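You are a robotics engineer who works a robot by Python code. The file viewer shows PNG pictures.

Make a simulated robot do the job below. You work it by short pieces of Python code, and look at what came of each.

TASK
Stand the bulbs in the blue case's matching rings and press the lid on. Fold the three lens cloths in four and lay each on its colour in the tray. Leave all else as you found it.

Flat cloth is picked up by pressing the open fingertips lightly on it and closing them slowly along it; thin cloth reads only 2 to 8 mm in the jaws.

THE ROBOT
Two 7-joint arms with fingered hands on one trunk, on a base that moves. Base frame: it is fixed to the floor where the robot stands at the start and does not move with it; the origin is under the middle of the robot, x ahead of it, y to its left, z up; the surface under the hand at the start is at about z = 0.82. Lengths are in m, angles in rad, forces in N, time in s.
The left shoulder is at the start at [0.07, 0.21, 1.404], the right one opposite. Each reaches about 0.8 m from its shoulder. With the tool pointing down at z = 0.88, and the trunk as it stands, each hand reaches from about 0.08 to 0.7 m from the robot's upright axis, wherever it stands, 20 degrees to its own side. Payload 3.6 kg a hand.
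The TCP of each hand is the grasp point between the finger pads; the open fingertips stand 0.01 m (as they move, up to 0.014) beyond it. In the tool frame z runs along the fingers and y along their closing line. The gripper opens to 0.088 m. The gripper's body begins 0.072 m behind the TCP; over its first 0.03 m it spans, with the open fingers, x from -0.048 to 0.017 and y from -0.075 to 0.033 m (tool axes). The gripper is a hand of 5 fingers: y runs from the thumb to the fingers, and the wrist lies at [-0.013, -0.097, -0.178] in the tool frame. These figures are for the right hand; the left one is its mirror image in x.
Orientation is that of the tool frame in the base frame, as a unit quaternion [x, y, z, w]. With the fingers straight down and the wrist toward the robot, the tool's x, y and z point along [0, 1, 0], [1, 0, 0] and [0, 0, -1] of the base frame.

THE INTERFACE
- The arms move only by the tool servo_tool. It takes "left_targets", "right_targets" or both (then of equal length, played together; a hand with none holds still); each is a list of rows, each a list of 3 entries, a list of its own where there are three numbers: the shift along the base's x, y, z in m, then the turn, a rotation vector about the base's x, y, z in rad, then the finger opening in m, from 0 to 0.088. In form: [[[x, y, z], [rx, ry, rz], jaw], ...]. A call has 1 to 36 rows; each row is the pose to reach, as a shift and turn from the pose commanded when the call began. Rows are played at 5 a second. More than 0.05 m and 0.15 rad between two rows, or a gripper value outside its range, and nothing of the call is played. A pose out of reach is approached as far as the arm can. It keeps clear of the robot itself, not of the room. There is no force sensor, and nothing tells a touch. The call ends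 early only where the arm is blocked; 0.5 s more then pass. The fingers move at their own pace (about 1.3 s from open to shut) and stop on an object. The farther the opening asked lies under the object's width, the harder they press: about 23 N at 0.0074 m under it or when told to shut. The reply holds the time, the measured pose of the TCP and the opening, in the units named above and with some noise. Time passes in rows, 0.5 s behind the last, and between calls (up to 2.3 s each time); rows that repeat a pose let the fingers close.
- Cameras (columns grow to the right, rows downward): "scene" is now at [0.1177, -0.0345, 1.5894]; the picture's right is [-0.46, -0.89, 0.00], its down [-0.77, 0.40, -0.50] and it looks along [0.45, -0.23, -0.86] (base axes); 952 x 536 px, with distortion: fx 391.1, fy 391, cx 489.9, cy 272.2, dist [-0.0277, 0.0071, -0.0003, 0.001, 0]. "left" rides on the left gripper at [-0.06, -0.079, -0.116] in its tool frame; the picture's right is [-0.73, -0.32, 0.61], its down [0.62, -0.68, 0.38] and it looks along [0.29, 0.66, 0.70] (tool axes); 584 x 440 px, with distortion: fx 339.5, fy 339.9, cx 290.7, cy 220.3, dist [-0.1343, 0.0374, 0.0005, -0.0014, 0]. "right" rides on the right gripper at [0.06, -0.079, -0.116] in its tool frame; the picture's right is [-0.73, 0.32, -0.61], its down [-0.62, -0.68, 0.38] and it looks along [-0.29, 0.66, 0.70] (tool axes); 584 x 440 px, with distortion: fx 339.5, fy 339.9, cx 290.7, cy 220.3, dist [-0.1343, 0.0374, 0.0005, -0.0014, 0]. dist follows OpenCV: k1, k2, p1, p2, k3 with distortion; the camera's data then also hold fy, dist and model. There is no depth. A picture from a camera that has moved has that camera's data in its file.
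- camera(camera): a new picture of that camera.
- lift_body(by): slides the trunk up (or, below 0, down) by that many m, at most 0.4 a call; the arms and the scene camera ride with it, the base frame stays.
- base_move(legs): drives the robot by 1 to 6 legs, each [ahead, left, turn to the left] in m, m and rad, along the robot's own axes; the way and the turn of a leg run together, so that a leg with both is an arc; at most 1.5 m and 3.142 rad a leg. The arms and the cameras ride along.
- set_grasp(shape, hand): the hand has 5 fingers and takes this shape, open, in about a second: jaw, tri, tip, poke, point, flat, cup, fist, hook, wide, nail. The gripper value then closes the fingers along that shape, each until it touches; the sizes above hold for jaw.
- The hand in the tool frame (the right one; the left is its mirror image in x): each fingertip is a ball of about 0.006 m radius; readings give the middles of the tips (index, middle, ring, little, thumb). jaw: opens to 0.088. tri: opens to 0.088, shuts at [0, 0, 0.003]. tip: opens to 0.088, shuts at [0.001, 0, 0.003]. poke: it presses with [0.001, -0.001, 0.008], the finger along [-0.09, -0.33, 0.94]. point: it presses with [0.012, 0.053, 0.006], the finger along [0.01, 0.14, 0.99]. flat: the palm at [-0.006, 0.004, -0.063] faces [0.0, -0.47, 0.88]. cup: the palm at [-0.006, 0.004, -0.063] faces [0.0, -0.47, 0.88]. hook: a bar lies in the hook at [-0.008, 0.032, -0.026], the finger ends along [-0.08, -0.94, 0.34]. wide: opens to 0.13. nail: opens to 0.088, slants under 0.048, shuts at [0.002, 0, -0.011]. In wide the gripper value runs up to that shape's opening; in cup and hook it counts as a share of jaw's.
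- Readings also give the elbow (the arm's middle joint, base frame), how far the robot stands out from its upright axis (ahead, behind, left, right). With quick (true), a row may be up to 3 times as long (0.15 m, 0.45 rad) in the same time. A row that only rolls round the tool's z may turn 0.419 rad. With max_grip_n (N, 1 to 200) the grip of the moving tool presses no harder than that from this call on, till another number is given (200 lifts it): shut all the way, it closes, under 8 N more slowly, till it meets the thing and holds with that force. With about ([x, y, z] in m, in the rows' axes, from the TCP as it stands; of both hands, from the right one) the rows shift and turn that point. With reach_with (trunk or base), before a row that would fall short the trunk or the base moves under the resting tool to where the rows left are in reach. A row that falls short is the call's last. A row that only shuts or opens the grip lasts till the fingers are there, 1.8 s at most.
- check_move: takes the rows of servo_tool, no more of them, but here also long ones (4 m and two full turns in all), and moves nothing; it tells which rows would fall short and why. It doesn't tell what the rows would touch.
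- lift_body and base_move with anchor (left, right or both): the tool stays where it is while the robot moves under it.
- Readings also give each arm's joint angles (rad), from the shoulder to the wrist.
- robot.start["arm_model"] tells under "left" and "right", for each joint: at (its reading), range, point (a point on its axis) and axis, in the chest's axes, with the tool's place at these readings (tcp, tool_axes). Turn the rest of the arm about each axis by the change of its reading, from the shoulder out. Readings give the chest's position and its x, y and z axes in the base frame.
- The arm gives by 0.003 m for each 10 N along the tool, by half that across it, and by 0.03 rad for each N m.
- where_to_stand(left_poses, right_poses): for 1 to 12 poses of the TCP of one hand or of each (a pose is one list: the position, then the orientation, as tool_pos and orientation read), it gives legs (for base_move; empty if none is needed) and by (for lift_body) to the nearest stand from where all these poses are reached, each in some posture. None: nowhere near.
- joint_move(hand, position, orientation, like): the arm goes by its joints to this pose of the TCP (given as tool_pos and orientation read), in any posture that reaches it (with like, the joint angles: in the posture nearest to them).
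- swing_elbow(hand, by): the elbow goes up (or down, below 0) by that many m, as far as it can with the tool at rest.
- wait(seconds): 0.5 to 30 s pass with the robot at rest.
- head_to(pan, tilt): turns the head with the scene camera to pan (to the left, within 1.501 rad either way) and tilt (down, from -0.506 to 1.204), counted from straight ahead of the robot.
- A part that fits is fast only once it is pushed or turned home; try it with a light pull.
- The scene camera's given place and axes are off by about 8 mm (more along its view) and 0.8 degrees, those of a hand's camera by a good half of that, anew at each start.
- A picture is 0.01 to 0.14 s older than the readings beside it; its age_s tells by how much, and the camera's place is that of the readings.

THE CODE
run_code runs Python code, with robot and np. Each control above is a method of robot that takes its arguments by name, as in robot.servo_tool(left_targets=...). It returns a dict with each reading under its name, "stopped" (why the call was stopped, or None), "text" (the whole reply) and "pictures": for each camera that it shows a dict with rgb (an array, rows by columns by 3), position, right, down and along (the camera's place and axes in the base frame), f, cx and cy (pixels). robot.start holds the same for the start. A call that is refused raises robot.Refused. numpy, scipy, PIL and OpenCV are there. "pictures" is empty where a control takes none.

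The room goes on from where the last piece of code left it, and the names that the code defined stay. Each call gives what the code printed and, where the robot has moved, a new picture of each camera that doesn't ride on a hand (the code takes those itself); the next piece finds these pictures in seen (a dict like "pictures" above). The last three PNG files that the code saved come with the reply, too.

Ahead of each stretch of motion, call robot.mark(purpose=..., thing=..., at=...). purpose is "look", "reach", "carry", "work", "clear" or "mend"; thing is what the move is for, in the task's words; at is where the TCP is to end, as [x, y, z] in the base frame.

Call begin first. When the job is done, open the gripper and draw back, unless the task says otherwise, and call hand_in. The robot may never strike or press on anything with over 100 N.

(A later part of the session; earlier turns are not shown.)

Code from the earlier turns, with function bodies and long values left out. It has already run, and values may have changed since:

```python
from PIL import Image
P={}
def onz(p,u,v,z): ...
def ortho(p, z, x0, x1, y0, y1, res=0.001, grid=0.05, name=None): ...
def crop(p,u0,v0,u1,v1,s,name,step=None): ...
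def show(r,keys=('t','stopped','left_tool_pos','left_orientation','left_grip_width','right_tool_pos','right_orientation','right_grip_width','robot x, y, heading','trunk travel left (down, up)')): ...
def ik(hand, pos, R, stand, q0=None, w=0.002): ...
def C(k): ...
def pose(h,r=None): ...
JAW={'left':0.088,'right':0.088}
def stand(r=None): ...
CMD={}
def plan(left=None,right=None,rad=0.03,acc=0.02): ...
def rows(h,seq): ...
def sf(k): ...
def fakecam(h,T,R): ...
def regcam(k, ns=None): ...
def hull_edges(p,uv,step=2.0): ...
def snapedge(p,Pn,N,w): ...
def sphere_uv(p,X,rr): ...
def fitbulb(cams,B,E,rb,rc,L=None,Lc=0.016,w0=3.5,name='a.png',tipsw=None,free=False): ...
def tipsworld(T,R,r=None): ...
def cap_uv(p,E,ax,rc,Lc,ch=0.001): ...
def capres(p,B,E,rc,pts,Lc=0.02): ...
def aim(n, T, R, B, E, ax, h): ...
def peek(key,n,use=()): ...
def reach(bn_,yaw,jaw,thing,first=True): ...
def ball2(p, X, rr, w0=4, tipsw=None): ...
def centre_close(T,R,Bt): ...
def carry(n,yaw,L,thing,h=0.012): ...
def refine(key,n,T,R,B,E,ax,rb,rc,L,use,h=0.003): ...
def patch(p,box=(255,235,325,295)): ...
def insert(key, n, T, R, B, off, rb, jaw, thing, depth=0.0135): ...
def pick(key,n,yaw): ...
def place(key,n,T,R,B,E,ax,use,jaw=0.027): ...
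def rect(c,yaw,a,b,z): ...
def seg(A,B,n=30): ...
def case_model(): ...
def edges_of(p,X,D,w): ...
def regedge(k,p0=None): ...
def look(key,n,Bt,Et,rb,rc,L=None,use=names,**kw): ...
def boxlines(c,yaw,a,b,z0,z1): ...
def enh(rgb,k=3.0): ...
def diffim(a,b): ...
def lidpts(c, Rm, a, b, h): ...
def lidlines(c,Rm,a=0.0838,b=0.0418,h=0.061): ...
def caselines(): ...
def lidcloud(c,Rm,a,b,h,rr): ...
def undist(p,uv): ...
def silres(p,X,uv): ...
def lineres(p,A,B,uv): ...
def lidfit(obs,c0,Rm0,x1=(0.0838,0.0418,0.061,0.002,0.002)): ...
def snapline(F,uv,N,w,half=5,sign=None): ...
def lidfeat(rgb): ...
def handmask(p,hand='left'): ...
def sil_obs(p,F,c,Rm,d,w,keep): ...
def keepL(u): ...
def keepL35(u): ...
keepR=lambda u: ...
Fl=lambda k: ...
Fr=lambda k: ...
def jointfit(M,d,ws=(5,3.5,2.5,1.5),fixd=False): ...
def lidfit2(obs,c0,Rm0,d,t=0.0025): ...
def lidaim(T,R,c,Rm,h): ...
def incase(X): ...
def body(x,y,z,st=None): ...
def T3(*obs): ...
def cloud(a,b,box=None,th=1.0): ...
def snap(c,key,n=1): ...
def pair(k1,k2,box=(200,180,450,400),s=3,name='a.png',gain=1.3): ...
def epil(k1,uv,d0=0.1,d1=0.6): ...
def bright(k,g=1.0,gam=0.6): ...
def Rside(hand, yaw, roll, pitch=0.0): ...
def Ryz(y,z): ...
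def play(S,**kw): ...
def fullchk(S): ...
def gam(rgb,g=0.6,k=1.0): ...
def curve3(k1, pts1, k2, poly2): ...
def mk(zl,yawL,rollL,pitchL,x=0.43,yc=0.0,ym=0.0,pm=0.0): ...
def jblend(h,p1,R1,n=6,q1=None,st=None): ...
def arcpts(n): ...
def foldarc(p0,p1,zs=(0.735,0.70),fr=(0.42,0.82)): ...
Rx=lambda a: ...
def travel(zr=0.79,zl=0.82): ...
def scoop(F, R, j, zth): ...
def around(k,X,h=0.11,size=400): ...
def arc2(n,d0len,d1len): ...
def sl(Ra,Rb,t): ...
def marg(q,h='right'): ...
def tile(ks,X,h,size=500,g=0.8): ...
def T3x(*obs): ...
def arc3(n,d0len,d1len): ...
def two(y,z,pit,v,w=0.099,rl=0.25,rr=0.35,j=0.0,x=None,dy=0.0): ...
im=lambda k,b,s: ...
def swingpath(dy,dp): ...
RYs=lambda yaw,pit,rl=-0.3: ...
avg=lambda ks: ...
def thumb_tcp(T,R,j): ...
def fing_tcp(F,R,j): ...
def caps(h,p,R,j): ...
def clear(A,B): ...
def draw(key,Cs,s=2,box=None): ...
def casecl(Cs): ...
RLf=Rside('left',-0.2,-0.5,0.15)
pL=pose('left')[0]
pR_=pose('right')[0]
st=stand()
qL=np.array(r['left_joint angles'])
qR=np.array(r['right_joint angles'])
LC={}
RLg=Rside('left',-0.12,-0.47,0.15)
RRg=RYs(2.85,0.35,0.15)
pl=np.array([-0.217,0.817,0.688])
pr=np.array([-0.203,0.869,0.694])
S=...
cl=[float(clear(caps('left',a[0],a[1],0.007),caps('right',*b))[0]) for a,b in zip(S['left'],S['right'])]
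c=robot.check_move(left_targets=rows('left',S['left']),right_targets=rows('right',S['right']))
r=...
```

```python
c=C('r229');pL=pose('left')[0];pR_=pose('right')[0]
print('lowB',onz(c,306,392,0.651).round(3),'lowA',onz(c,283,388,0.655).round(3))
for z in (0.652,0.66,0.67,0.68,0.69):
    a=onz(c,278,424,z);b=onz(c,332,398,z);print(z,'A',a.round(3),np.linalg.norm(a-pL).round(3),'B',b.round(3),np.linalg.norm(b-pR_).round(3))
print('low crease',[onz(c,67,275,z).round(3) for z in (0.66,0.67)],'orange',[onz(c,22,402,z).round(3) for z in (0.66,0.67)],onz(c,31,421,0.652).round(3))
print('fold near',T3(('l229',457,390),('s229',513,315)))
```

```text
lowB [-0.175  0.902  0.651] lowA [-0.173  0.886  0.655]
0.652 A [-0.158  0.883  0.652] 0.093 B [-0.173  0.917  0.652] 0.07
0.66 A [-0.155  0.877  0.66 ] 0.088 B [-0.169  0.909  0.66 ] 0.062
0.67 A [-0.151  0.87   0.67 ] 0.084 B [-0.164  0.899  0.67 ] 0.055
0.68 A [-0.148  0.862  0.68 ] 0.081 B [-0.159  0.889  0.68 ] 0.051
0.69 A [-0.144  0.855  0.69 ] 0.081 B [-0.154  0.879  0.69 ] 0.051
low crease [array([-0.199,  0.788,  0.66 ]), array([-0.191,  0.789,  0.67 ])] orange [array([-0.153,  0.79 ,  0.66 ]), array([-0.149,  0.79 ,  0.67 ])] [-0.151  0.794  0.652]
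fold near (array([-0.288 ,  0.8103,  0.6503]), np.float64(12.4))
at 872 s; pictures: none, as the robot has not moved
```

```python
pl1=np.array([-0.227,0.821,0.683]);pr1=np.array([-0.214,0.873,0.688])
S1=plan(left=[(pl1,RLg,0.0,0.006)],right=[(pr1,RRg,0.0,0.006)])
pl2=np.array([-0.19,0.812,0.692]);pr2=np.array([-0.178,0.872,0.696])
pl3=np.array([-0.19,0.80,0.76]);pr3=np.array([-0.13,0.89,0.76])
S={h:list(S1[h]) for h in S1}
for j,f in ((0.01,0.1),(0.02,0.25),(0.028,0.45),(0.032,0.7),(0.034,1.0)):
    S['left'].append((pl1+(pl2-pl1)*f,RLg,j));S['right'].append((pr1+(pr2-pr1)*f,RRg,j))
RLh=Rside('left',-0.2,-0.4,0.25)
for f in (0.2,0.5,0.8,1.0):
    S['left'].append((pl2+(pl3-pl2)*f+np.array([0.008*np.sin(np.pi*f),0,0]),sl(RLg,RLh,f),0.034));S['right'].append((pr2+(pr3-pr2)*f,RRg,0.034))
cl=[float(clear(caps('left',*a),caps('right',*b))[0]) for a,b in zip(S['left'],S['right'])];print(cl)
c=robot.check_move(left_targets=rows('left',S['left']),right_targets=rows('right',S['right']));print(c['text'][:300])
```

```text
[0.021, 0.021, 0.021, 0.022, 0.024, 0.026, 0.028, 0.031, 0.036, 0.045, 0.057, 0.066]
every row is in reach
left fingertips at the last pose, as now bent (base frame): [[-0.18, 0.792, 0.755], [-0.181, 0.806, 0.762], [-0.205, 0.802, 0.815], [-0.206, 0.81, 0.823], [-0.19, 0.799, 0.758]]
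right fingertips at the last pose, as now bent (base frame): [[-0.134, 0.884, 0.758], [-0.13, 0.897,
at 872 s; pictures: scene
```

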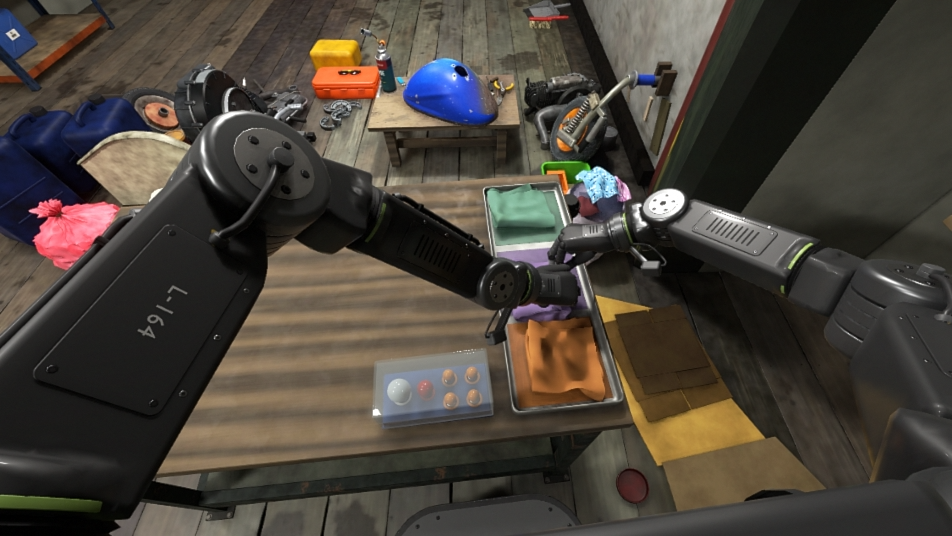

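```python
robot.mark(purpose='work',thing='purple lens cloth',at=pl1.tolist())
n=len(S1['left'])
r=play({h:S[h][:n] for h in S})
robot.mark(purpose='clear',thing='purple lens cloth',at=[-0.48,0.78,0.86])
S2={h:S[h][n:] for h in S}
# continue the left hand's way out in the same call
sv=(dict(CMD),dict(JAW))
CMD['left']=(S2['left'][-1][0],S2['left'][-1][1]);JAW['left']=0.034
ext=plan(left=[(np.array([-0.24,0.79,0.81]),RLh,0.04,0.04),(np.array([-0.48,0.78,0.86]),Rside('left',0.5,-0.15,0.45),0.06,0.04)],rad=0.04)['left']
CMD.clear();CMD.update(sv[0]);JAW.update(sv[1])
S2['left']=S2['left']+ext;S2['right']=S2['right']+[S2['right'][-1]]*len(ext)
c=robot.check_move(left_targets=rows('left',S2['left']),right_targets=rows('right',S2['right']));print(len(S2['left']),c['text'][:200])
if not c['text'].startswith('every'): S2={h:S[h][n:] for h in S}
r=play(S2);show(r)
snap('scene','s230');snap('left','l230');snap('right','r230')
crop(gam(P['s230']['rgb'],0.8,1.0),470,220,620,345,8,'a.png')
Image.fromarray(im('r230',(0,0,584,440),2)).save('c.png')
```

```text
19 every row is in reach
left fingertips at the last pose, as now bent (base frame): [[-0.467, 0.778, 0.859], [-0.477, 0.789, 0.862], [-0.508, 0.779, 0.91], [-0.516, 0.785, 0.915], [-0.479, 0.777, 0.858]
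{'t': 877.9, 'stopped': None, 'left_tool_pos': [-0.4781, 0.7798, 0.859], 'left_orientation': [0.51, 0.827, 0.229, 0.053], 'left_grip_width': 0.0593, 'right_tool_pos': [-0.1302, 0.8912, 0.7603], 'right_orientation': [-0.575, 0.796, 0.094, -0.165], 'right_grip_width': 0.032, 'robot x, y, heading': [-0.391, 0.3481, 1.552], 'trunk travel left (down, up)': [-0.608, 0.332]}
at 878 s; pictures: scene, a.png, c.png
```

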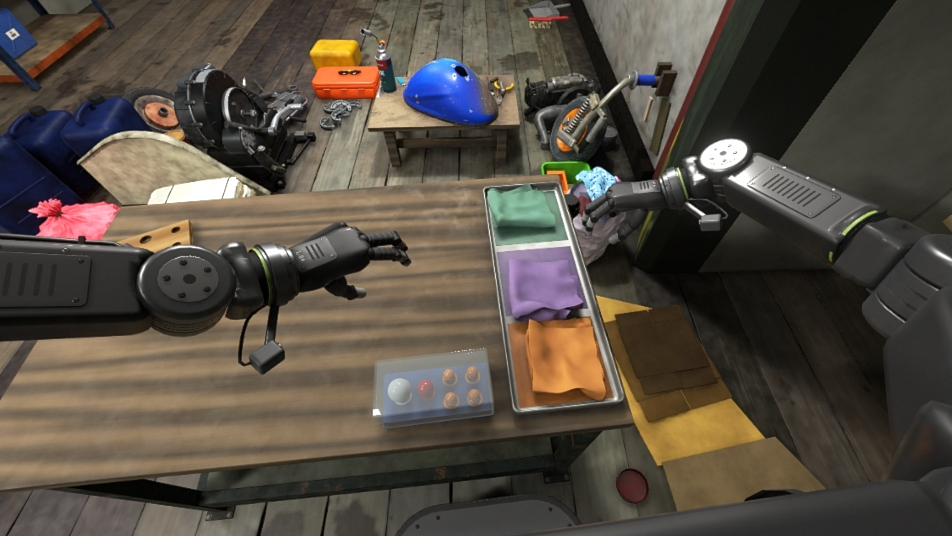

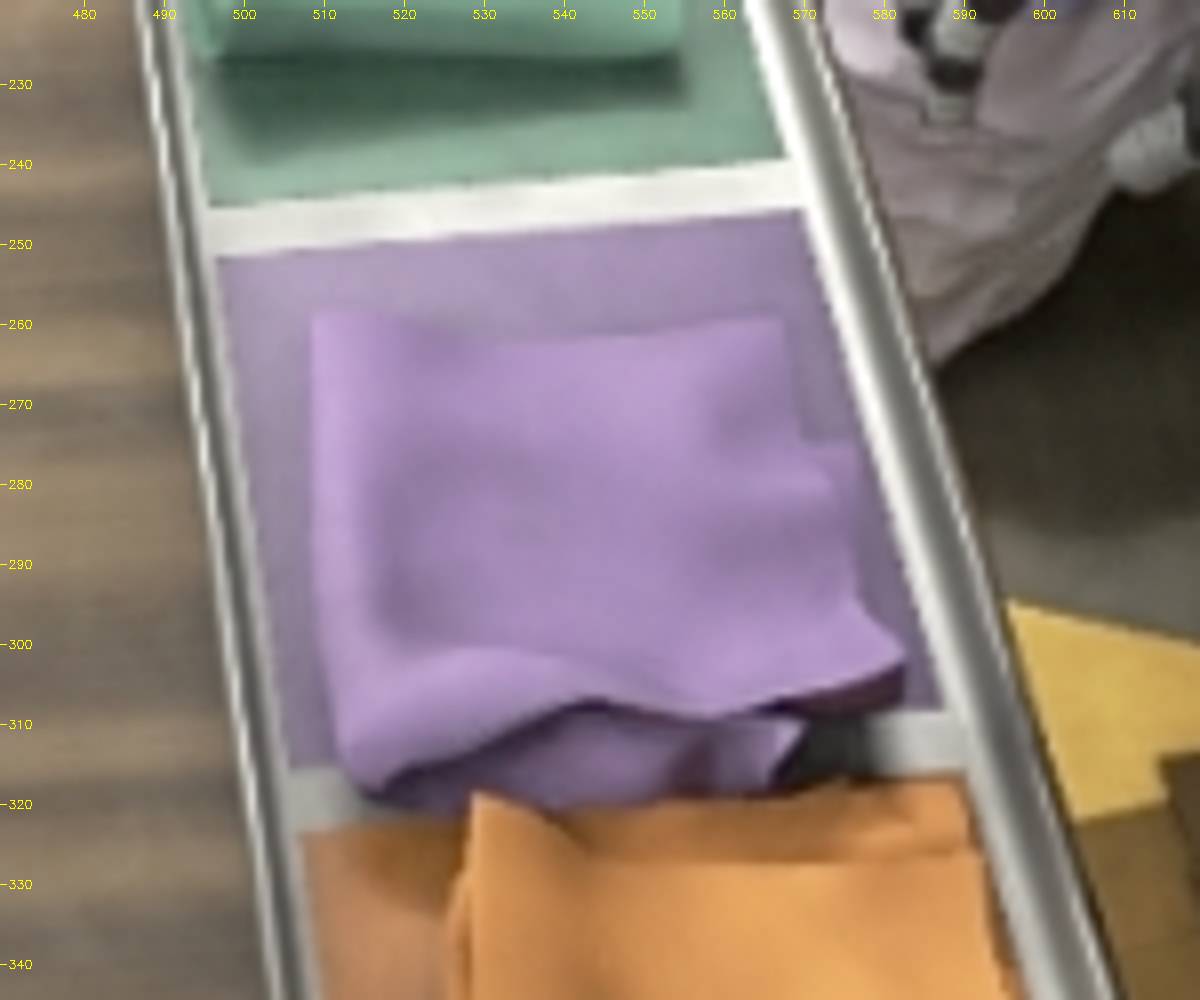

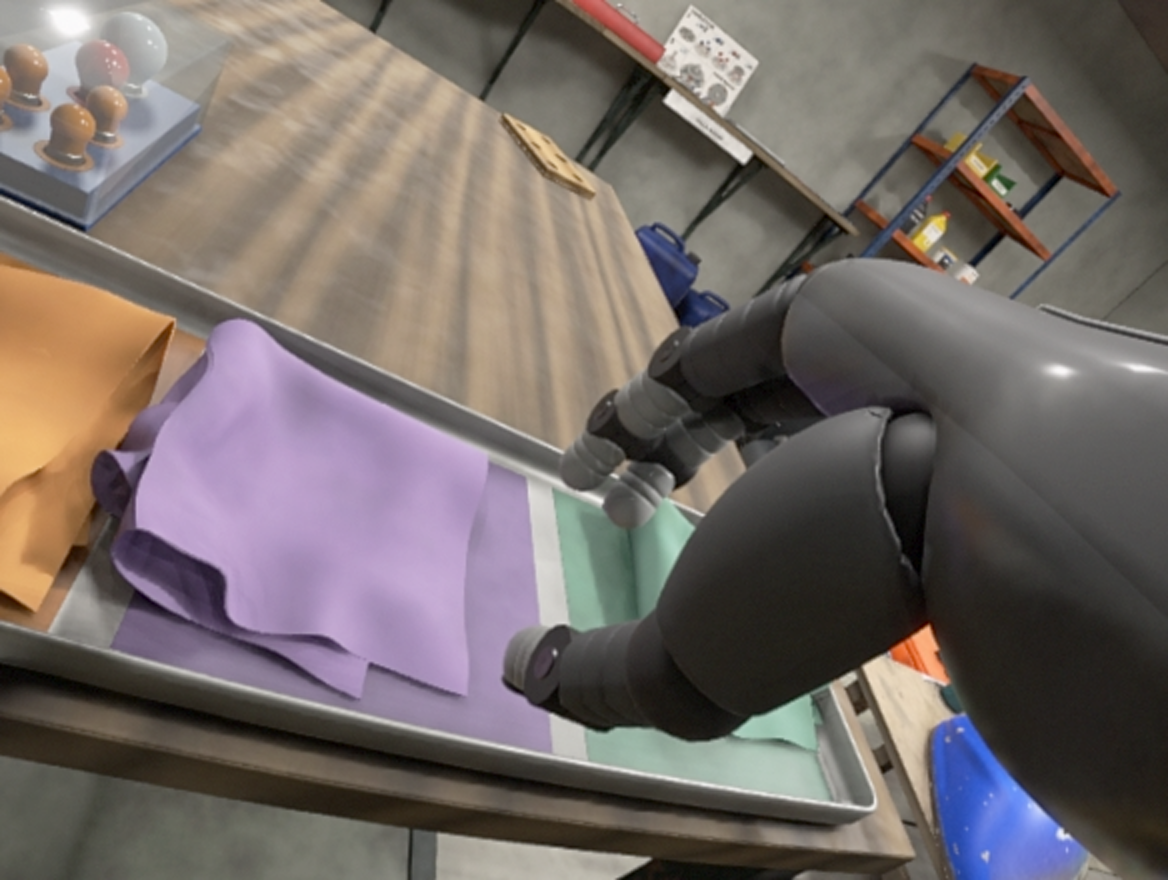

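```python
print('upB',T3(('r230',233.5,347.5),('s230',567,259.5)),'upA',T3(('r230',180,349),('s230',576,274.5)))
print('up crease',T3(('r230',56,275),('s230',582,303)),'low crease',T3(('r230',46,238),('s230',569,311)))
print('fold far',T3(('r230',243,228),('s230',509,259)),'fold near',T3(('r230',118,160),('s230',513,313)))
ortho(P['s230'],0.66,-0.36,-0.10,0.60,1.16,0.0005,0.02,'a.png')
crop(gam(P['r230']['rgb'],0.7,1.0),0,130,300,380,4,'b.png')
```

```text
upB (array([-0.1639,  0.9238,  0.6497]), np.float64(0.4)) upA (array([-0.1553,  0.8859,  0.6487]), np.float64(0.7))
up crease (array([-0.1685,  0.8057,  0.6734]), np.float64(6.4)) low crease (array([-0.194 ,  0.7931,  0.6711]), np.float64(8.3))
fold far (array([-0.2799,  0.929 ,  0.665 ]), np.float64(0.3)) fold near (array([-0.2932,  0.8071,  0.6713]), np.float64(0.4))
at 878 s; pictures: a.png, b.png
```

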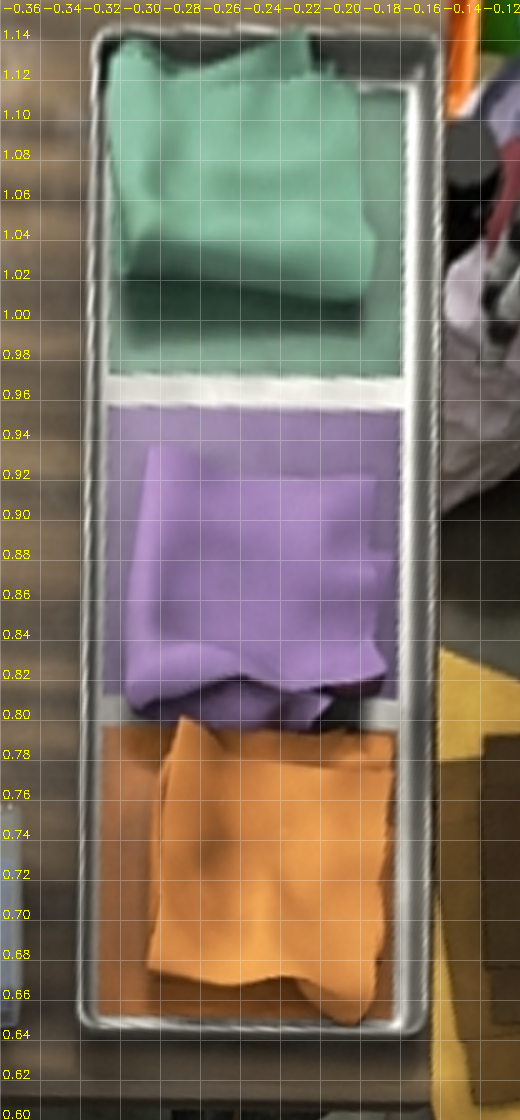

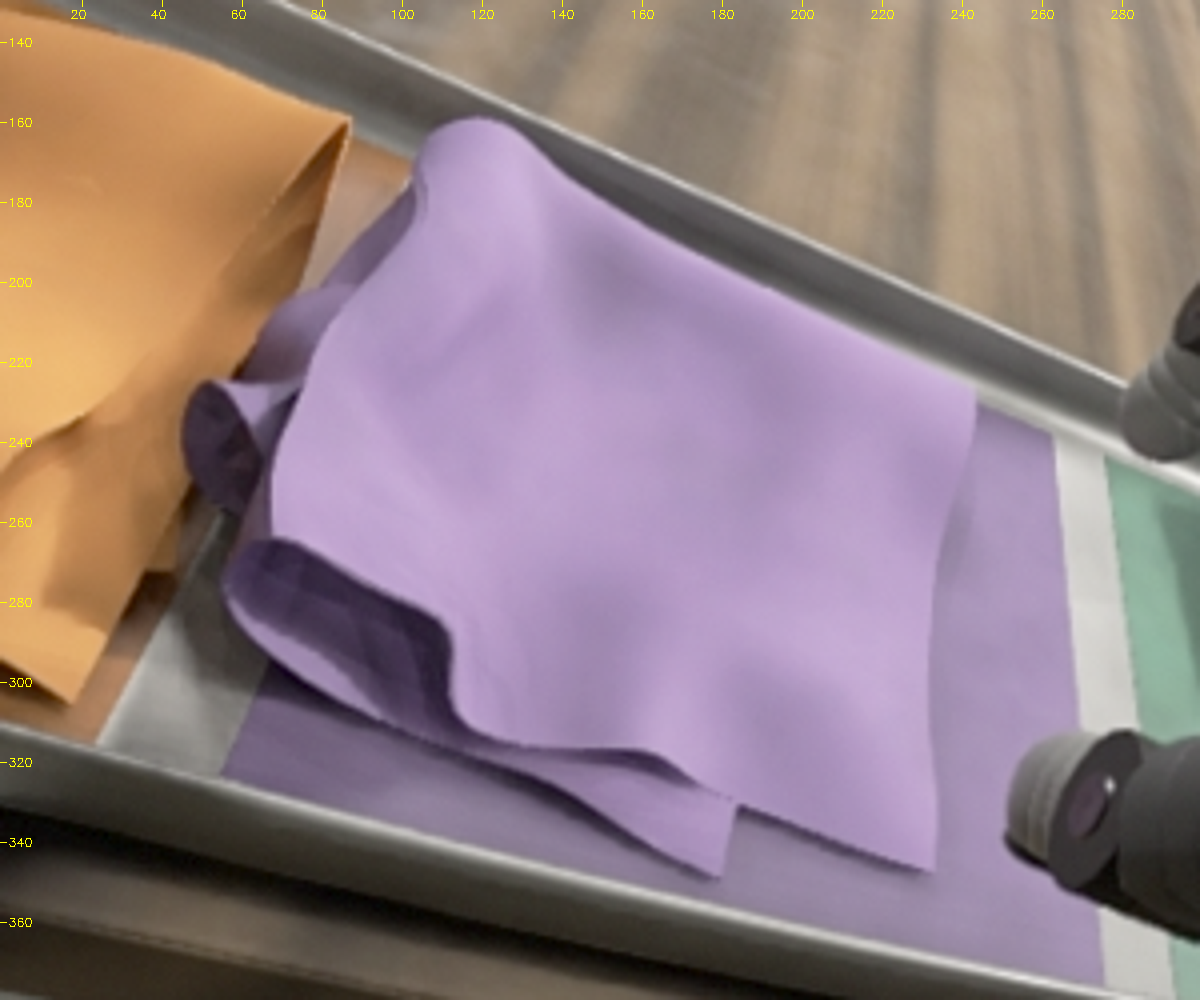

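```python
Rp=RYs(2.95,0.0,0.0)
p1=np.array([-0.226,0.86,0.661]);p2=np.array([-0.228,0.882,0.661])
S=plan(right=[(p1+[0.005,0,0.045],Rp,0.05,0.03),(p1,Rp,0.05,0.008)],rad=0.02)
c=robot.check_move(right_targets=rows('right',S['right']+[(p2,Rp,0.05)]));print(len(S['right']),c['text'][:300])
if c['text'].startswith('every'):
    robot.mark(purpose='reach',thing='purple lens cloth',at=p1.tolist())
    r=play(S);show(r);print(np.round(r['right_fingertips'],4))
    snap('right','r231');snap('scene','s231')
    crop(gam(P['r231']['rgb'],0.7,1.0),60,100,500,440,3,'b.png')
    crop(gam(P['s231']['rgb'],0.8,1.0),470,220,620,345,8,'a.png')
```

```text
12 every row is in reach
right fingertips at the last pose, as now bent (base frame): [[-0.252, 0.88, 0.656], [-0.249, 0.894, 0.657], [-0.218, 0.902, 0.707], [-0.215, 0.912, 0.712], [-0.205, 0.878, 0.657]]
{'t': 880.6, 'stopped': None, 'left_tool_pos': [-0.4801, 0.7784, 0.859], 'left_orientation': [0.51, 0.828, 0.229, 0.051], 'left_grip_width': 0.0593, 'right_tool_pos': [-0.2258, 0.8609, 0.6616], 'right_orientation': [-0.637, 0.771, 0.001, -0.001], 'right_grip_width': 0.0499, 'robot x, y, heading': [-0.391, 0.3481, 1.552], 'trunk travel left (down, up)': [-0.608, 0.332]}
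[[ 0.0072  0.0303  0.0043]
 [-0.0069  0.0309  0.0029]
 [-0.0211 -0.0057 -0.047 ]
 [-0.0304 -0.0073 -0.0518]
 [ 0.0004 -0.0319  0.0021]]
at 881 s; pictures: scene, b.png, a.png
```

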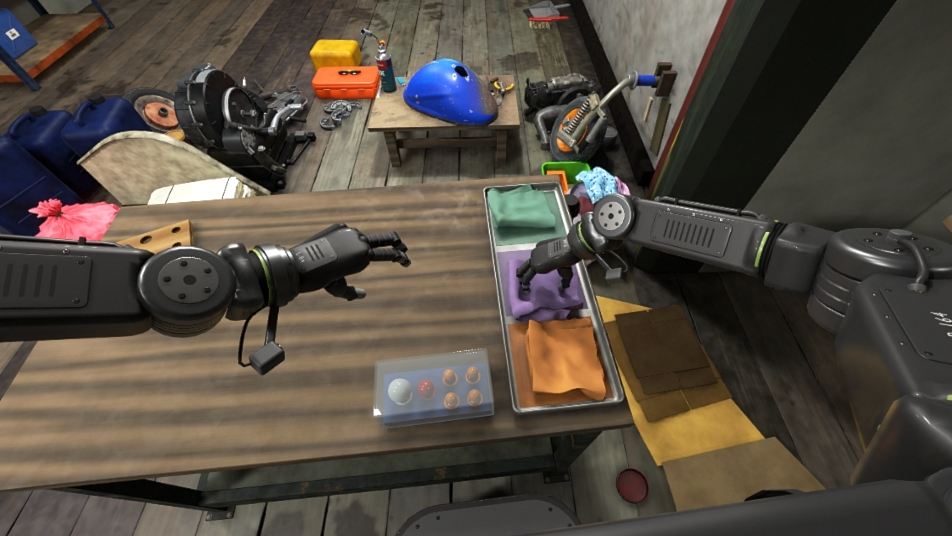

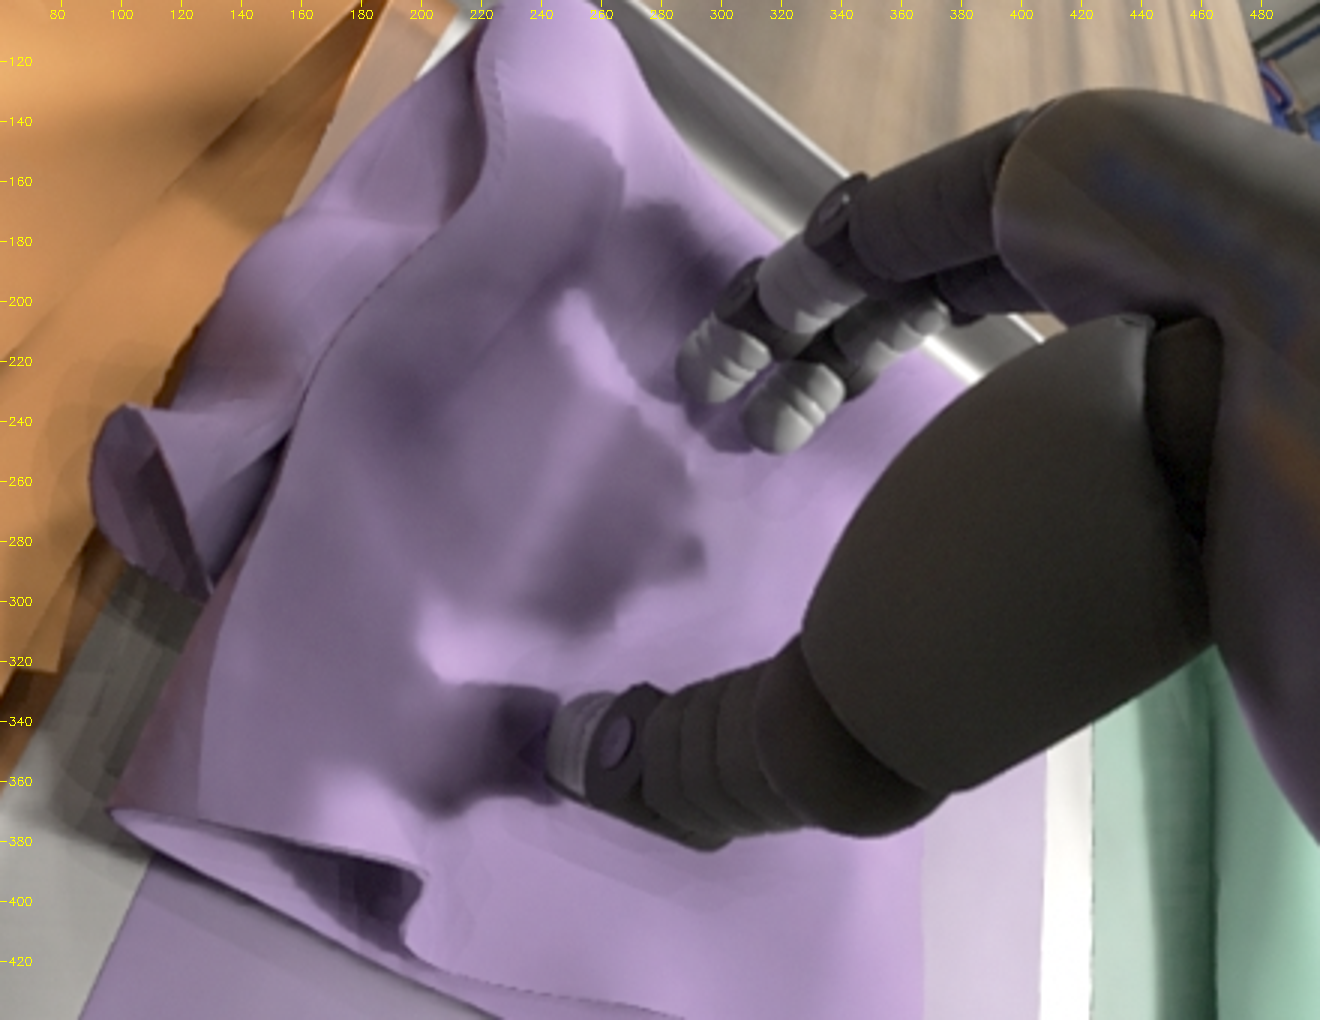

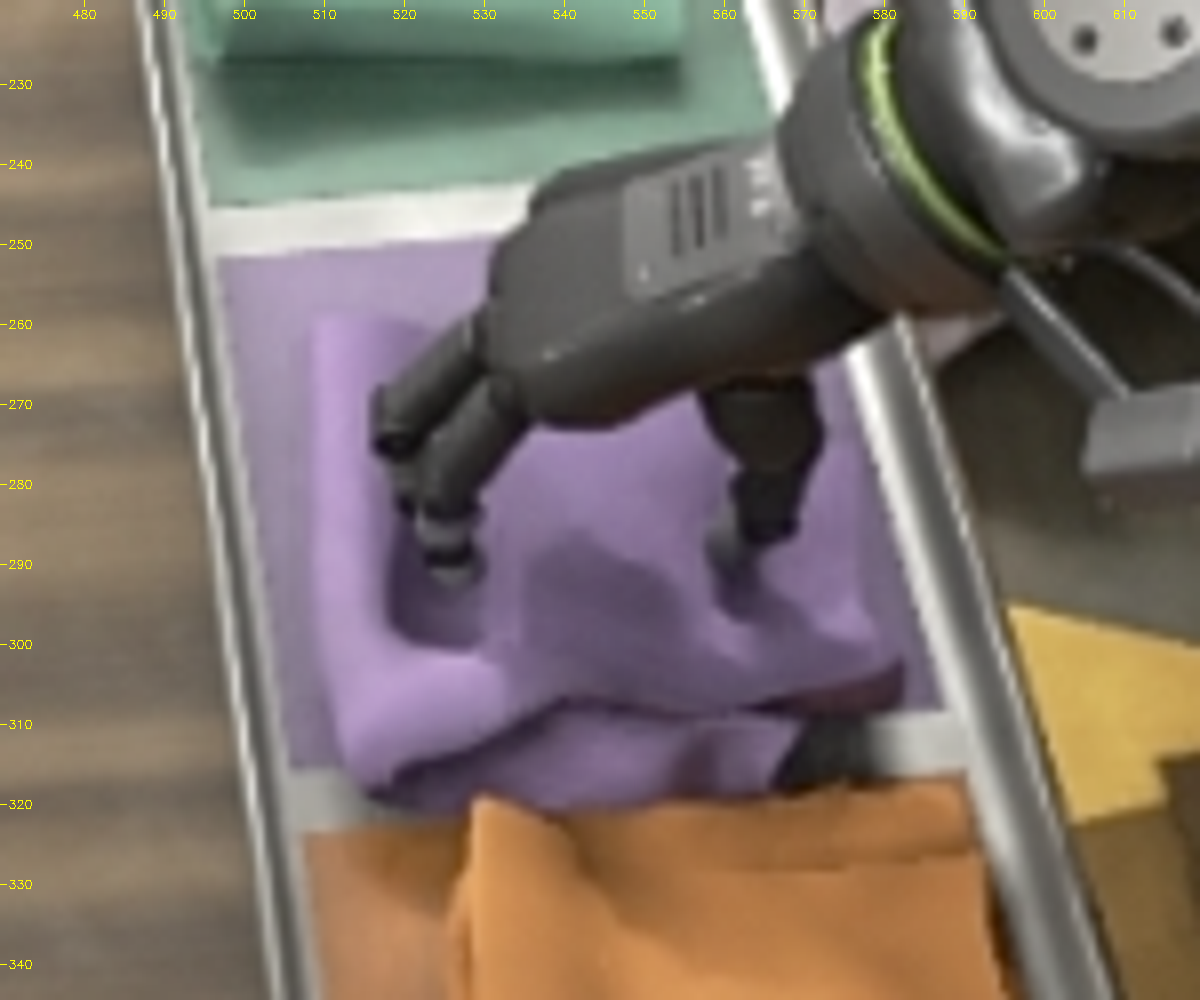

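```python
robot.mark(purpose='work',thing='purple lens cloth',at=[-0.228,0.882,0.658])
r=play({'right':[(np.array(p),Rp,0.05) for p in ([-0.226,0.86,0.658],[-0.226,0.863,0.658],[-0.2265,0.867,0.658],[-0.227,0.871,0.658])]});show(r);print(np.round(r['right_fingertips'],4))
snap('right','r232');snap('scene','s232')
crop(gam(P['r232']['rgb'],0.7,1.0),60,100,500,440,3,'b.png')
crop(gam(P['s232']['rgb'],0.8,1.0),470,220,620,345,8,'a.png')
```

```text
{'t': 882.0, 'stopped': None, 'left_tool_pos': [-0.4802, 0.7781, 0.8591], 'left_orientation': [0.509, 0.828, 0.23, 0.052], 'left_grip_width': 0.0593, 'right_tool_pos': [-0.2283, 0.8721, 0.6597], 'right_orientation': [-0.638, 0.77, 0.001, 0.0], 'right_grip_width': 0.051, 'robot x, y, heading': [-0.391, 0.3481, 1.552], 'trunk travel left (down, up)': [-0.608, 0.332]}
[[ 0.0066  0.0312  0.0028]
 [-0.0069  0.0309  0.0029]
 [-0.0211 -0.0057 -0.047 ]
 [-0.0304 -0.0073 -0.0518]
 [ 0.0004 -0.0319  0.0021]]
at 882 s; pictures: scene, b.png, a.png
```

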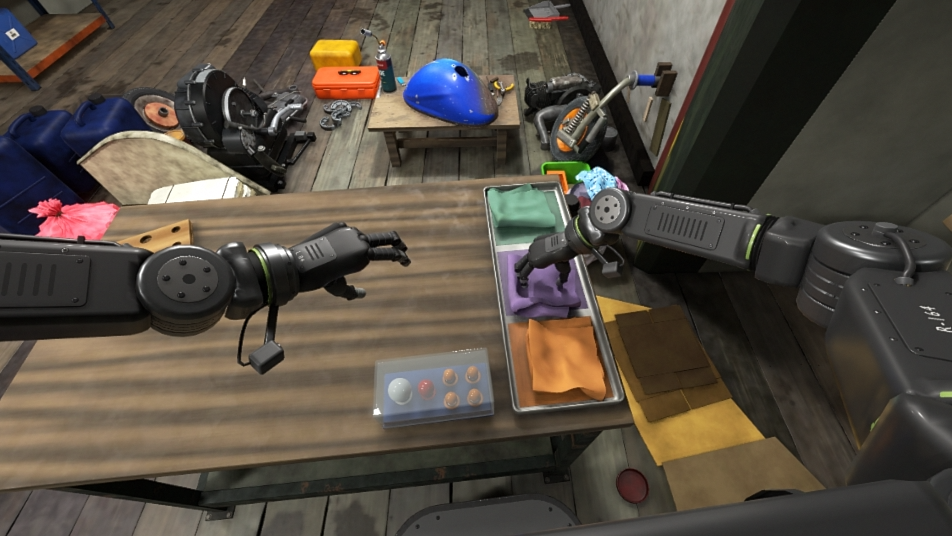

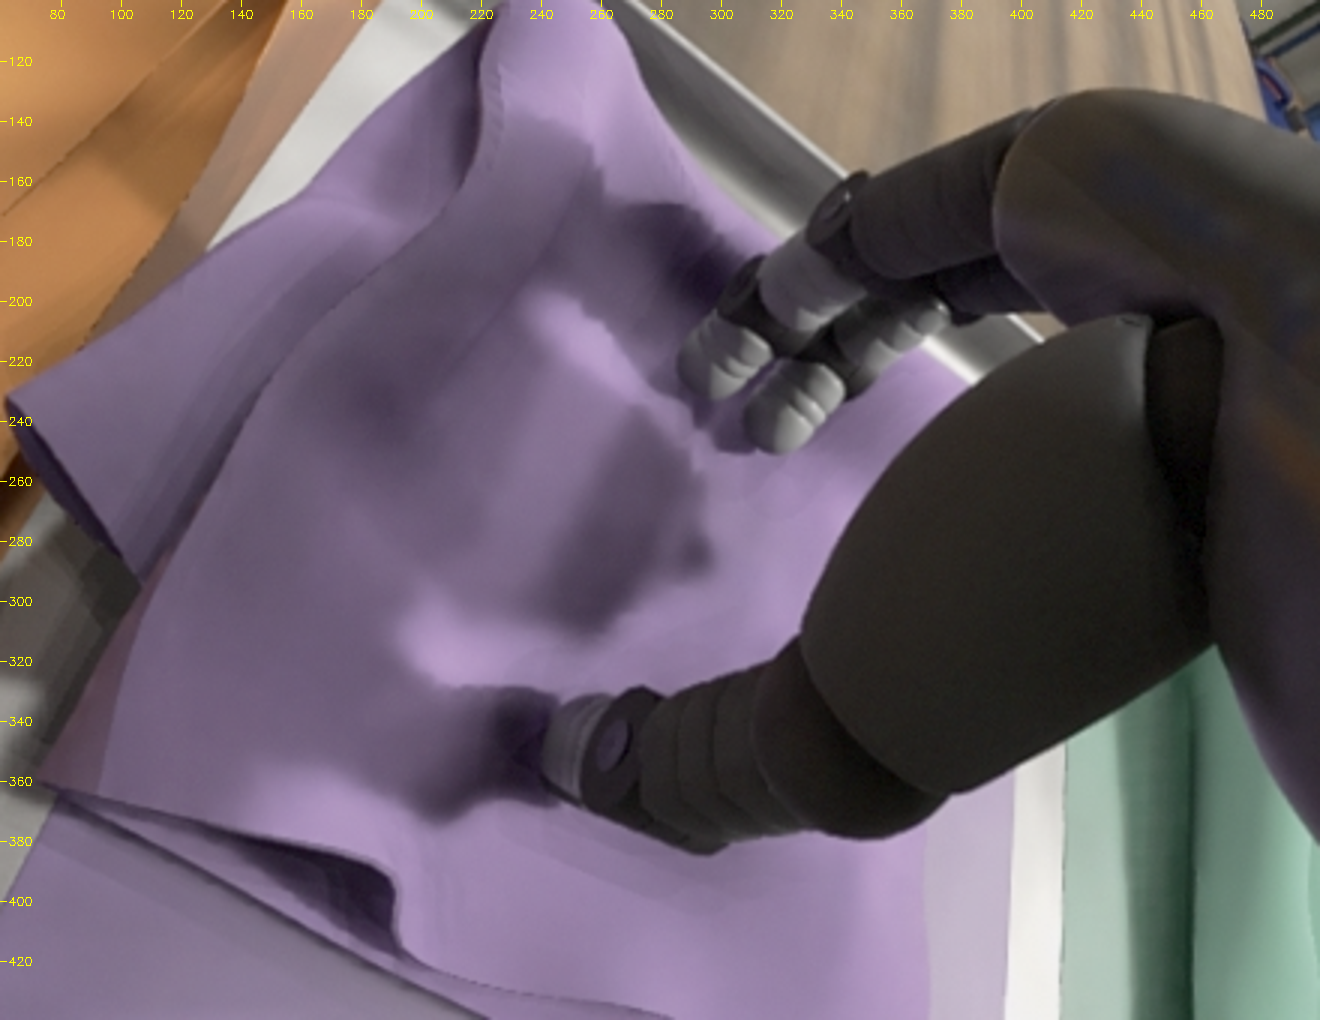

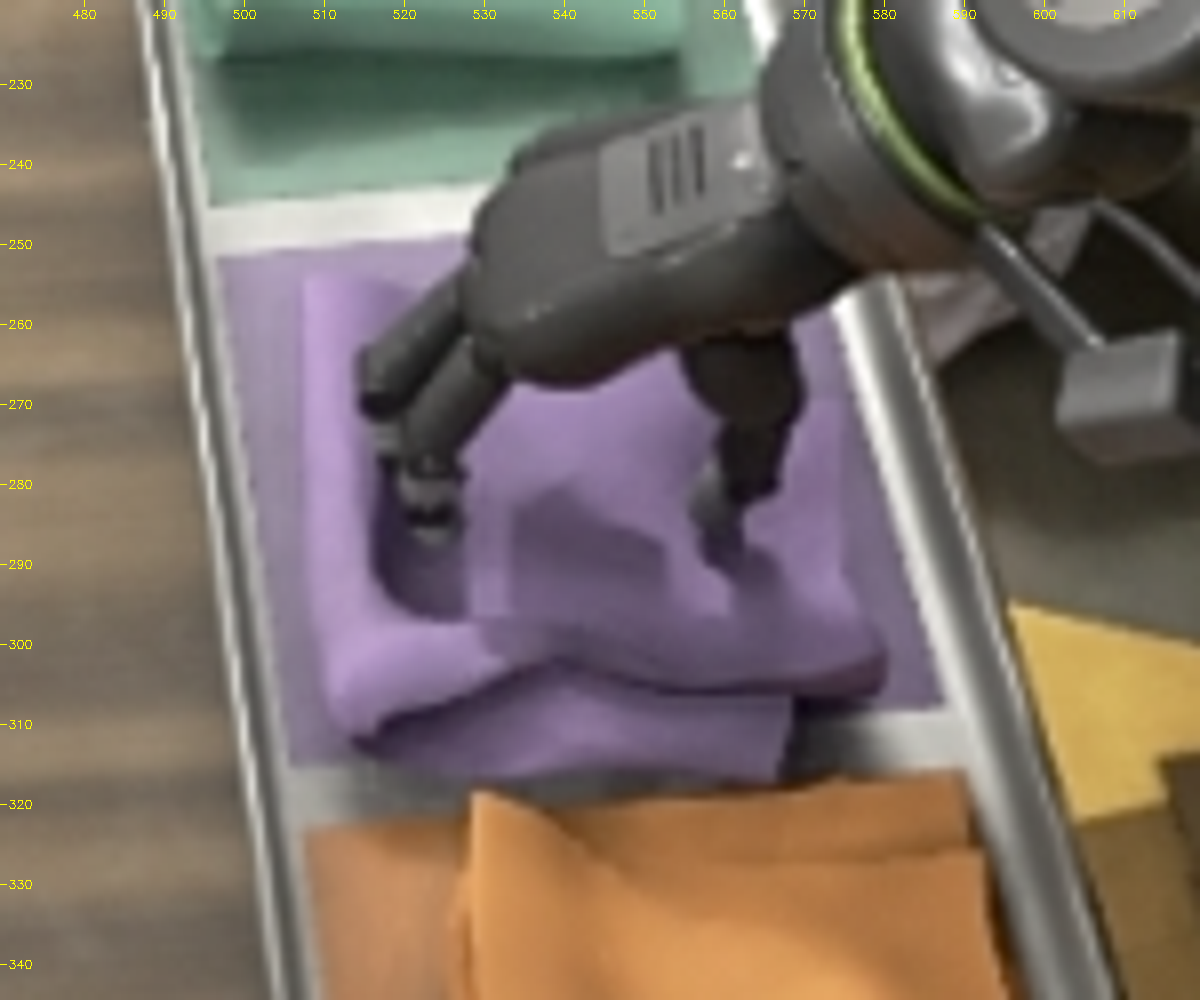

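```python
Rp2=RYs(3.04,0.0,0.0)
pa=np.array([-0.227,0.871,0.658]);pb=np.array([-0.226,0.883,0.658])
seq=[(pa+(pb-pa)*f,sl(Rp,Rp2,f),0.05) for f in (0.3,0.65,1.0)]
Rq=RYs(2.85,0.25,0.05)
up=[(pb+[0,0,0.008],Rp2,0.05),(pb+[0.002,0.002,0.022],Rp2,0.05),(np.array([-0.215,0.897,0.695]),sl(Rp2,Rq,0.35),0.045),(np.array([-0.2,0.915,0.705]),sl(Rp2,Rq,0.7),0.04),(np.array([-0.19,0.928,0.708]),Rq,0.035)]
c=robot.check_move(right_targets=rows('right',seq+up));print(c['text'][:200])
if c['text'].startswith('every'):
    robot.mark(purpose='work',thing='purple lens cloth',at=pb.tolist())
    r=play({'right':seq+up});show(r)
    snap('right','r233');snap('scene','s233');snap('left','l233')
    crop(gam(P['r233']['rgb'],0.7,1.0),0,100,440,440,3,'b.png')
    crop(gam(P['s233']['rgb'],0.8,1.0),470,220,620,345,8,'a.png')
```

```text
every row is in reach
right fingertips at the last pose, as now bent (base frame): [[-0.221, 0.931, 0.711], [-0.217, 0.944, 0.712], [-0.166, 0.946, 0.75], [-0.161, 0.955, 0.754], [-0.161, 0.92, 0.696]
{'t': 884.5, 'stopped': None, 'left_tool_pos': [-0.48, 0.7784, 0.8591], 'left_orientation': [0.509, 0.828, 0.23, 0.052], 'left_grip_width': 0.0593, 'right_tool_pos': [-0.1895, 0.9284, 0.7078], 'right_orientation': [-0.59, 0.797, 0.084, -0.098], 'right_grip_width': 0.0332, 'robot x, y, heading': [-0.391, 0.3481, 1.552], 'trunk travel left (down, up)': [-0.608, 0.332]}
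at 884 s; pictures: scene, b.png, a.png
```

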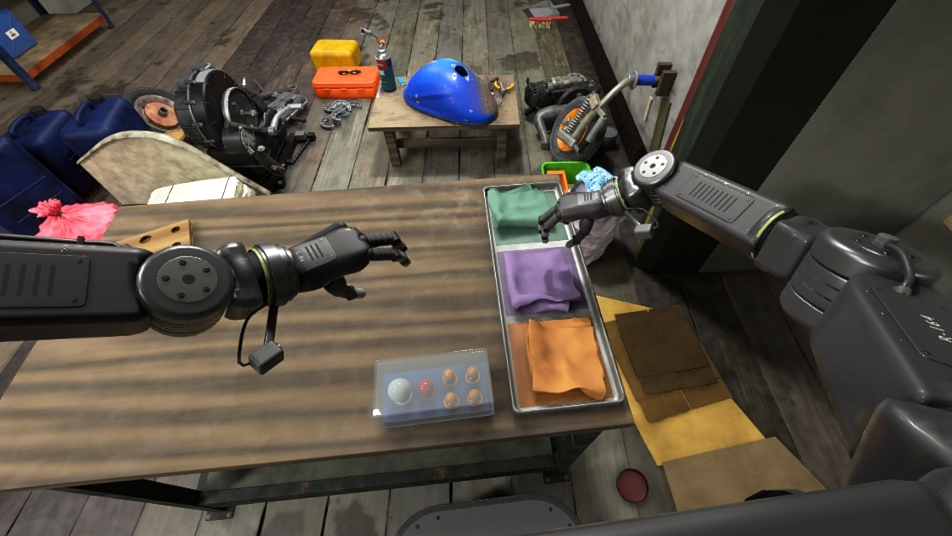

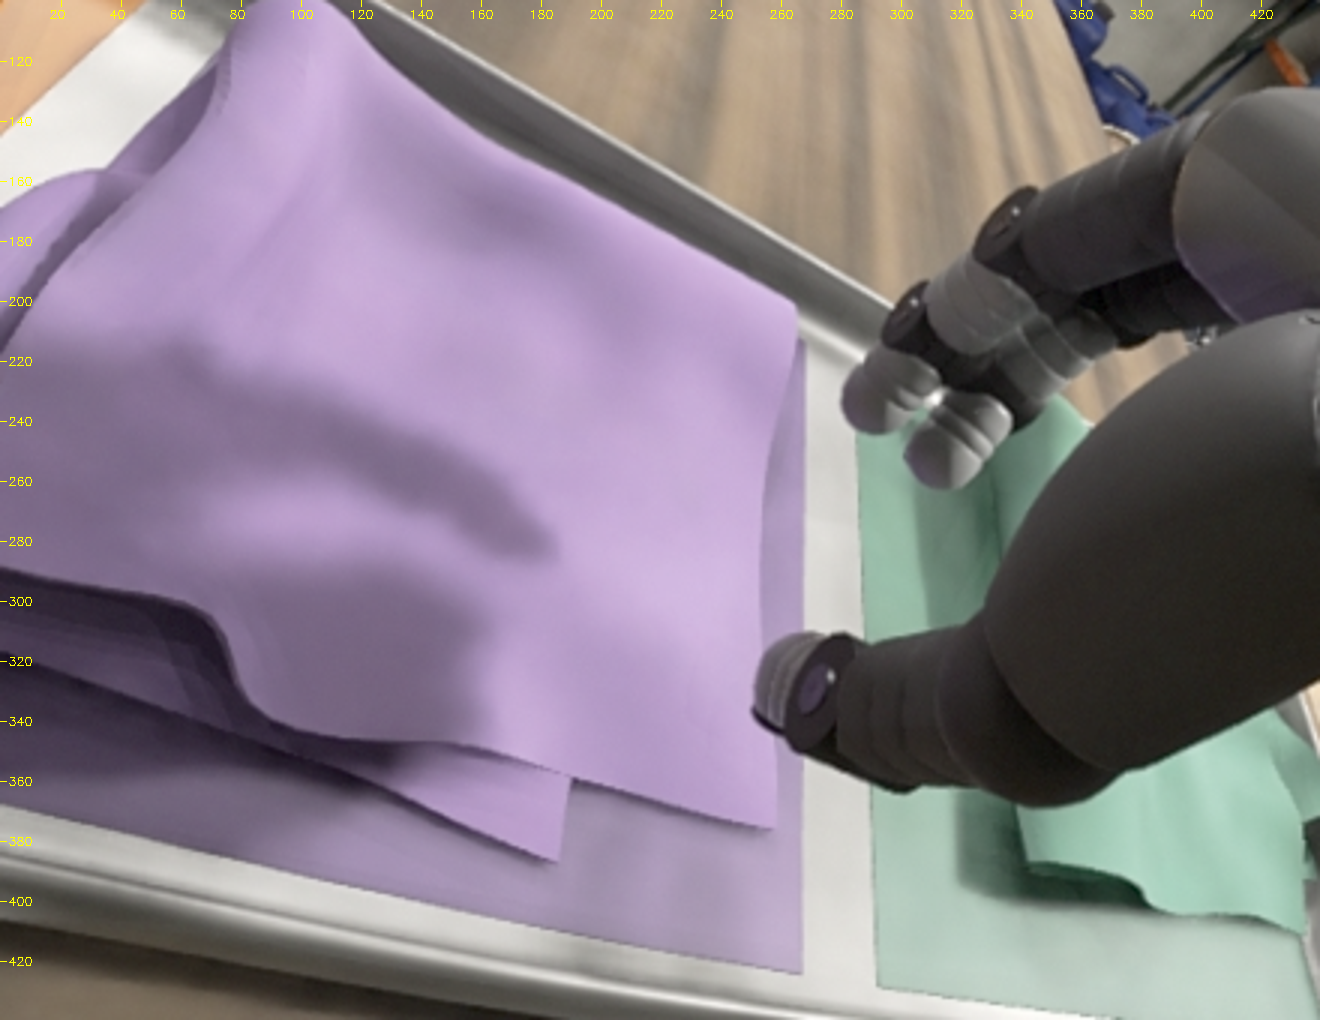

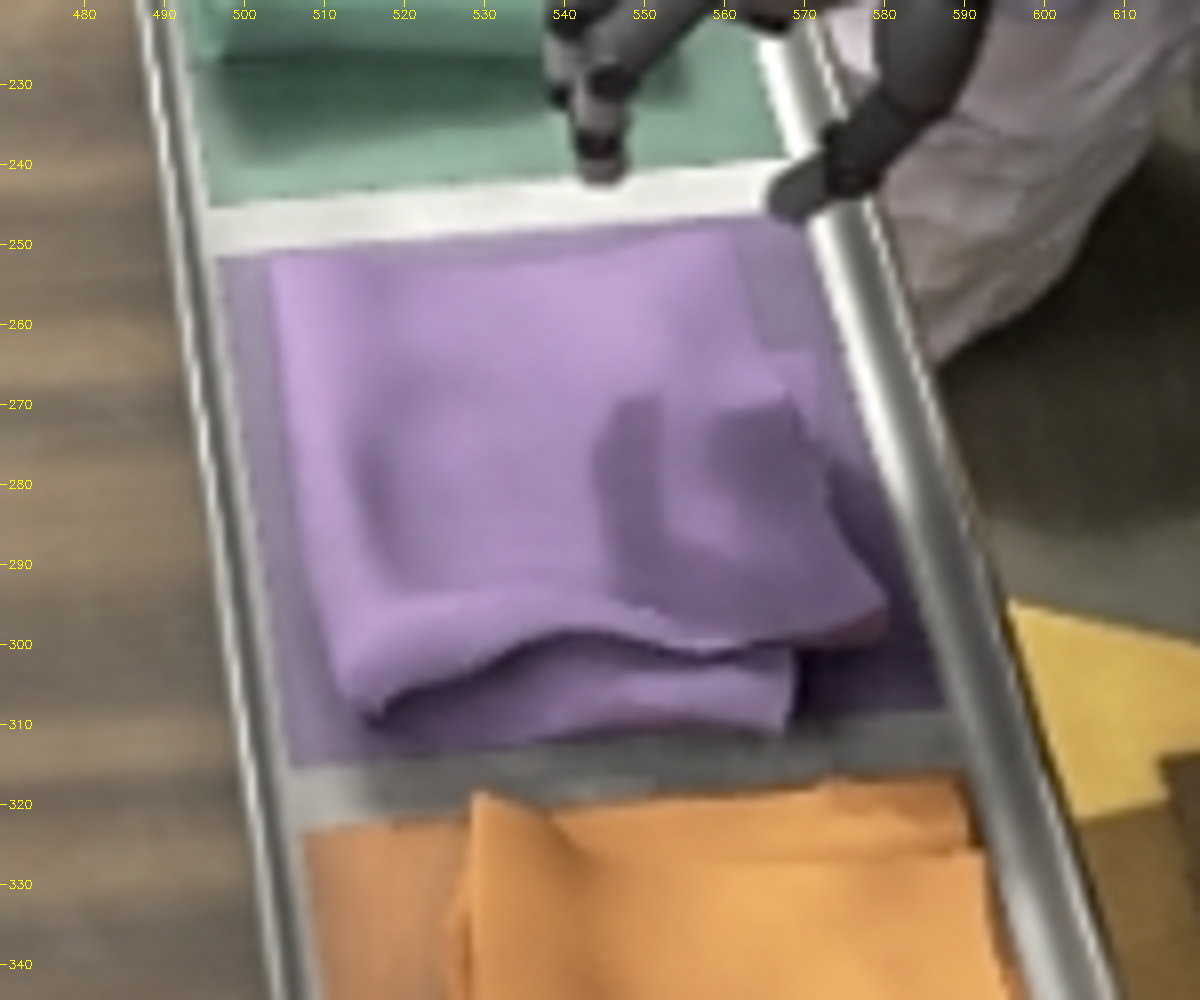

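```python
b=T3(('r233',258,376),('s233',560,249));a=T3(('r233',185,387),('s233',571,263.5));print(b,a)
print(onz(C('r233'),258,376,0.65).round(4),onz(C('r233'),185,387,0.65).round(4),'field',onz(C('r233'),267,424,0.649).round(4))
Bc=onz(C('r233'),258,376,0.65)
T0=np.array([Bc[0]-0.008,Bc[1]-0.008,0.6545]);T1=T0+[-0.002,-0.022,0.003]
Rq2=RYs(2.85,0.3,0.05);j=0.035
p0=thumb_tcp(T0,Rq2,j);p1=thumb_tcp(T1,Rq2,j);print(p0.round(4),p1.round(4))
for p in (p0,p1): print([(p+Rq2@np.array(t)).round(4) for t in ([0.007,j/2+0.006,0.003],[-0.007,j/2+0.006,0.003],[0,-j/2-0.0065,0.0025],[0,-j/2-0.02,-0.025])])
```

```text
(array([-0.1708,  0.9532,  0.6466]), np.float64(0.4)) (array([-0.1582,  0.9133,  0.6476]), np.float64(1.5))
[-0.1693  0.9506  0.65  ] [-0.157   0.9115  0.65  ] field [-0.1469  0.9565  0.649 ]
[-0.1984  0.9494  0.664 ] [-0.2004  0.9274  0.667 ]
[array([-0.2227,  0.9496,  0.6684]), array([-0.2187,  0.963 ,  0.6677]), array([-0.1773,  0.9426,  0.6545]), array([-0.1568,  0.9376,  0.6768])]
[array([-0.2247,  0.9276,  0.6714]), array([-0.2207,  0.941 ,  0.6707]), array([-0.1793,  0.9206,  0.6575]), array([-0.1588,  0.9156,  0.6798])]
at 884 s; pictures: none, as the robot has not moved
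```

```python
T0=np.array([-0.177,0.9445,0.654]);T1=T0+[0,-0.021,0.002]
p0=thumb_tcp(T0,Rq2,j);p1=thumb_tcp(T1,Rq2,j)
S=plan(right=[(p0+[0,0,0.015],Rq2,j,0.015),(p0,Rq2,j,0.006)],rad=0.008)
st_=[(p0+(p1-p0)*f,Rq2,j) for f in (0.15,0.4,0.65,0.88,1.0)]
up=[(p1+[0,0,0.008],Rq2,j),(p1+[0.002,0.002,0.025],Rq2,j),(p1+[0.008,0.008,0.045],Rq2,j)]
c=robot.check_move(right_targets=rows('right',S['right']+st_+up));print(c['text'][:100])
if c['text'].startswith('every'):
    robot.mark(purpose='work',thing='purple lens cloth',at=p1.tolist())
    r=play({'right':S['right']+st_+up});show(r)
    snap('right','r234');snap('scene','s234')
    crop(gam(P['r234']['rgb'],0.7,1.0),0,100,440,440,3,'b.png')
    crop(gam(P['s234']['rgb'],0.8,1.0),470,220,620,345,8,'a.png')
```

```text
every row is in reach
right fingertips at the last pose, as now bent (base frame): [[-0.214, 0.939, 
{'t': 887.8, 'stopped': None, 'left_tool_pos': [-0.48, 0.7784, 0.859], 'left_orientation': [0.51, 0.828, 0.229, 0.052], 'left_grip_width': 0.0593, 'right_tool_pos': [-0.1902, 0.9386, 0.7091], 'right_orientation': [-0.587, 0.795, 0.104, -0.11], 'right_grip_width': 0.0353, 'robot x, y, heading': [-0.391, 0.3481, 1.552], 'trunk travel left (down, up)': [-0.608, 0.332]}
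at 888 s; pictures: scene, b.png, a.png
```

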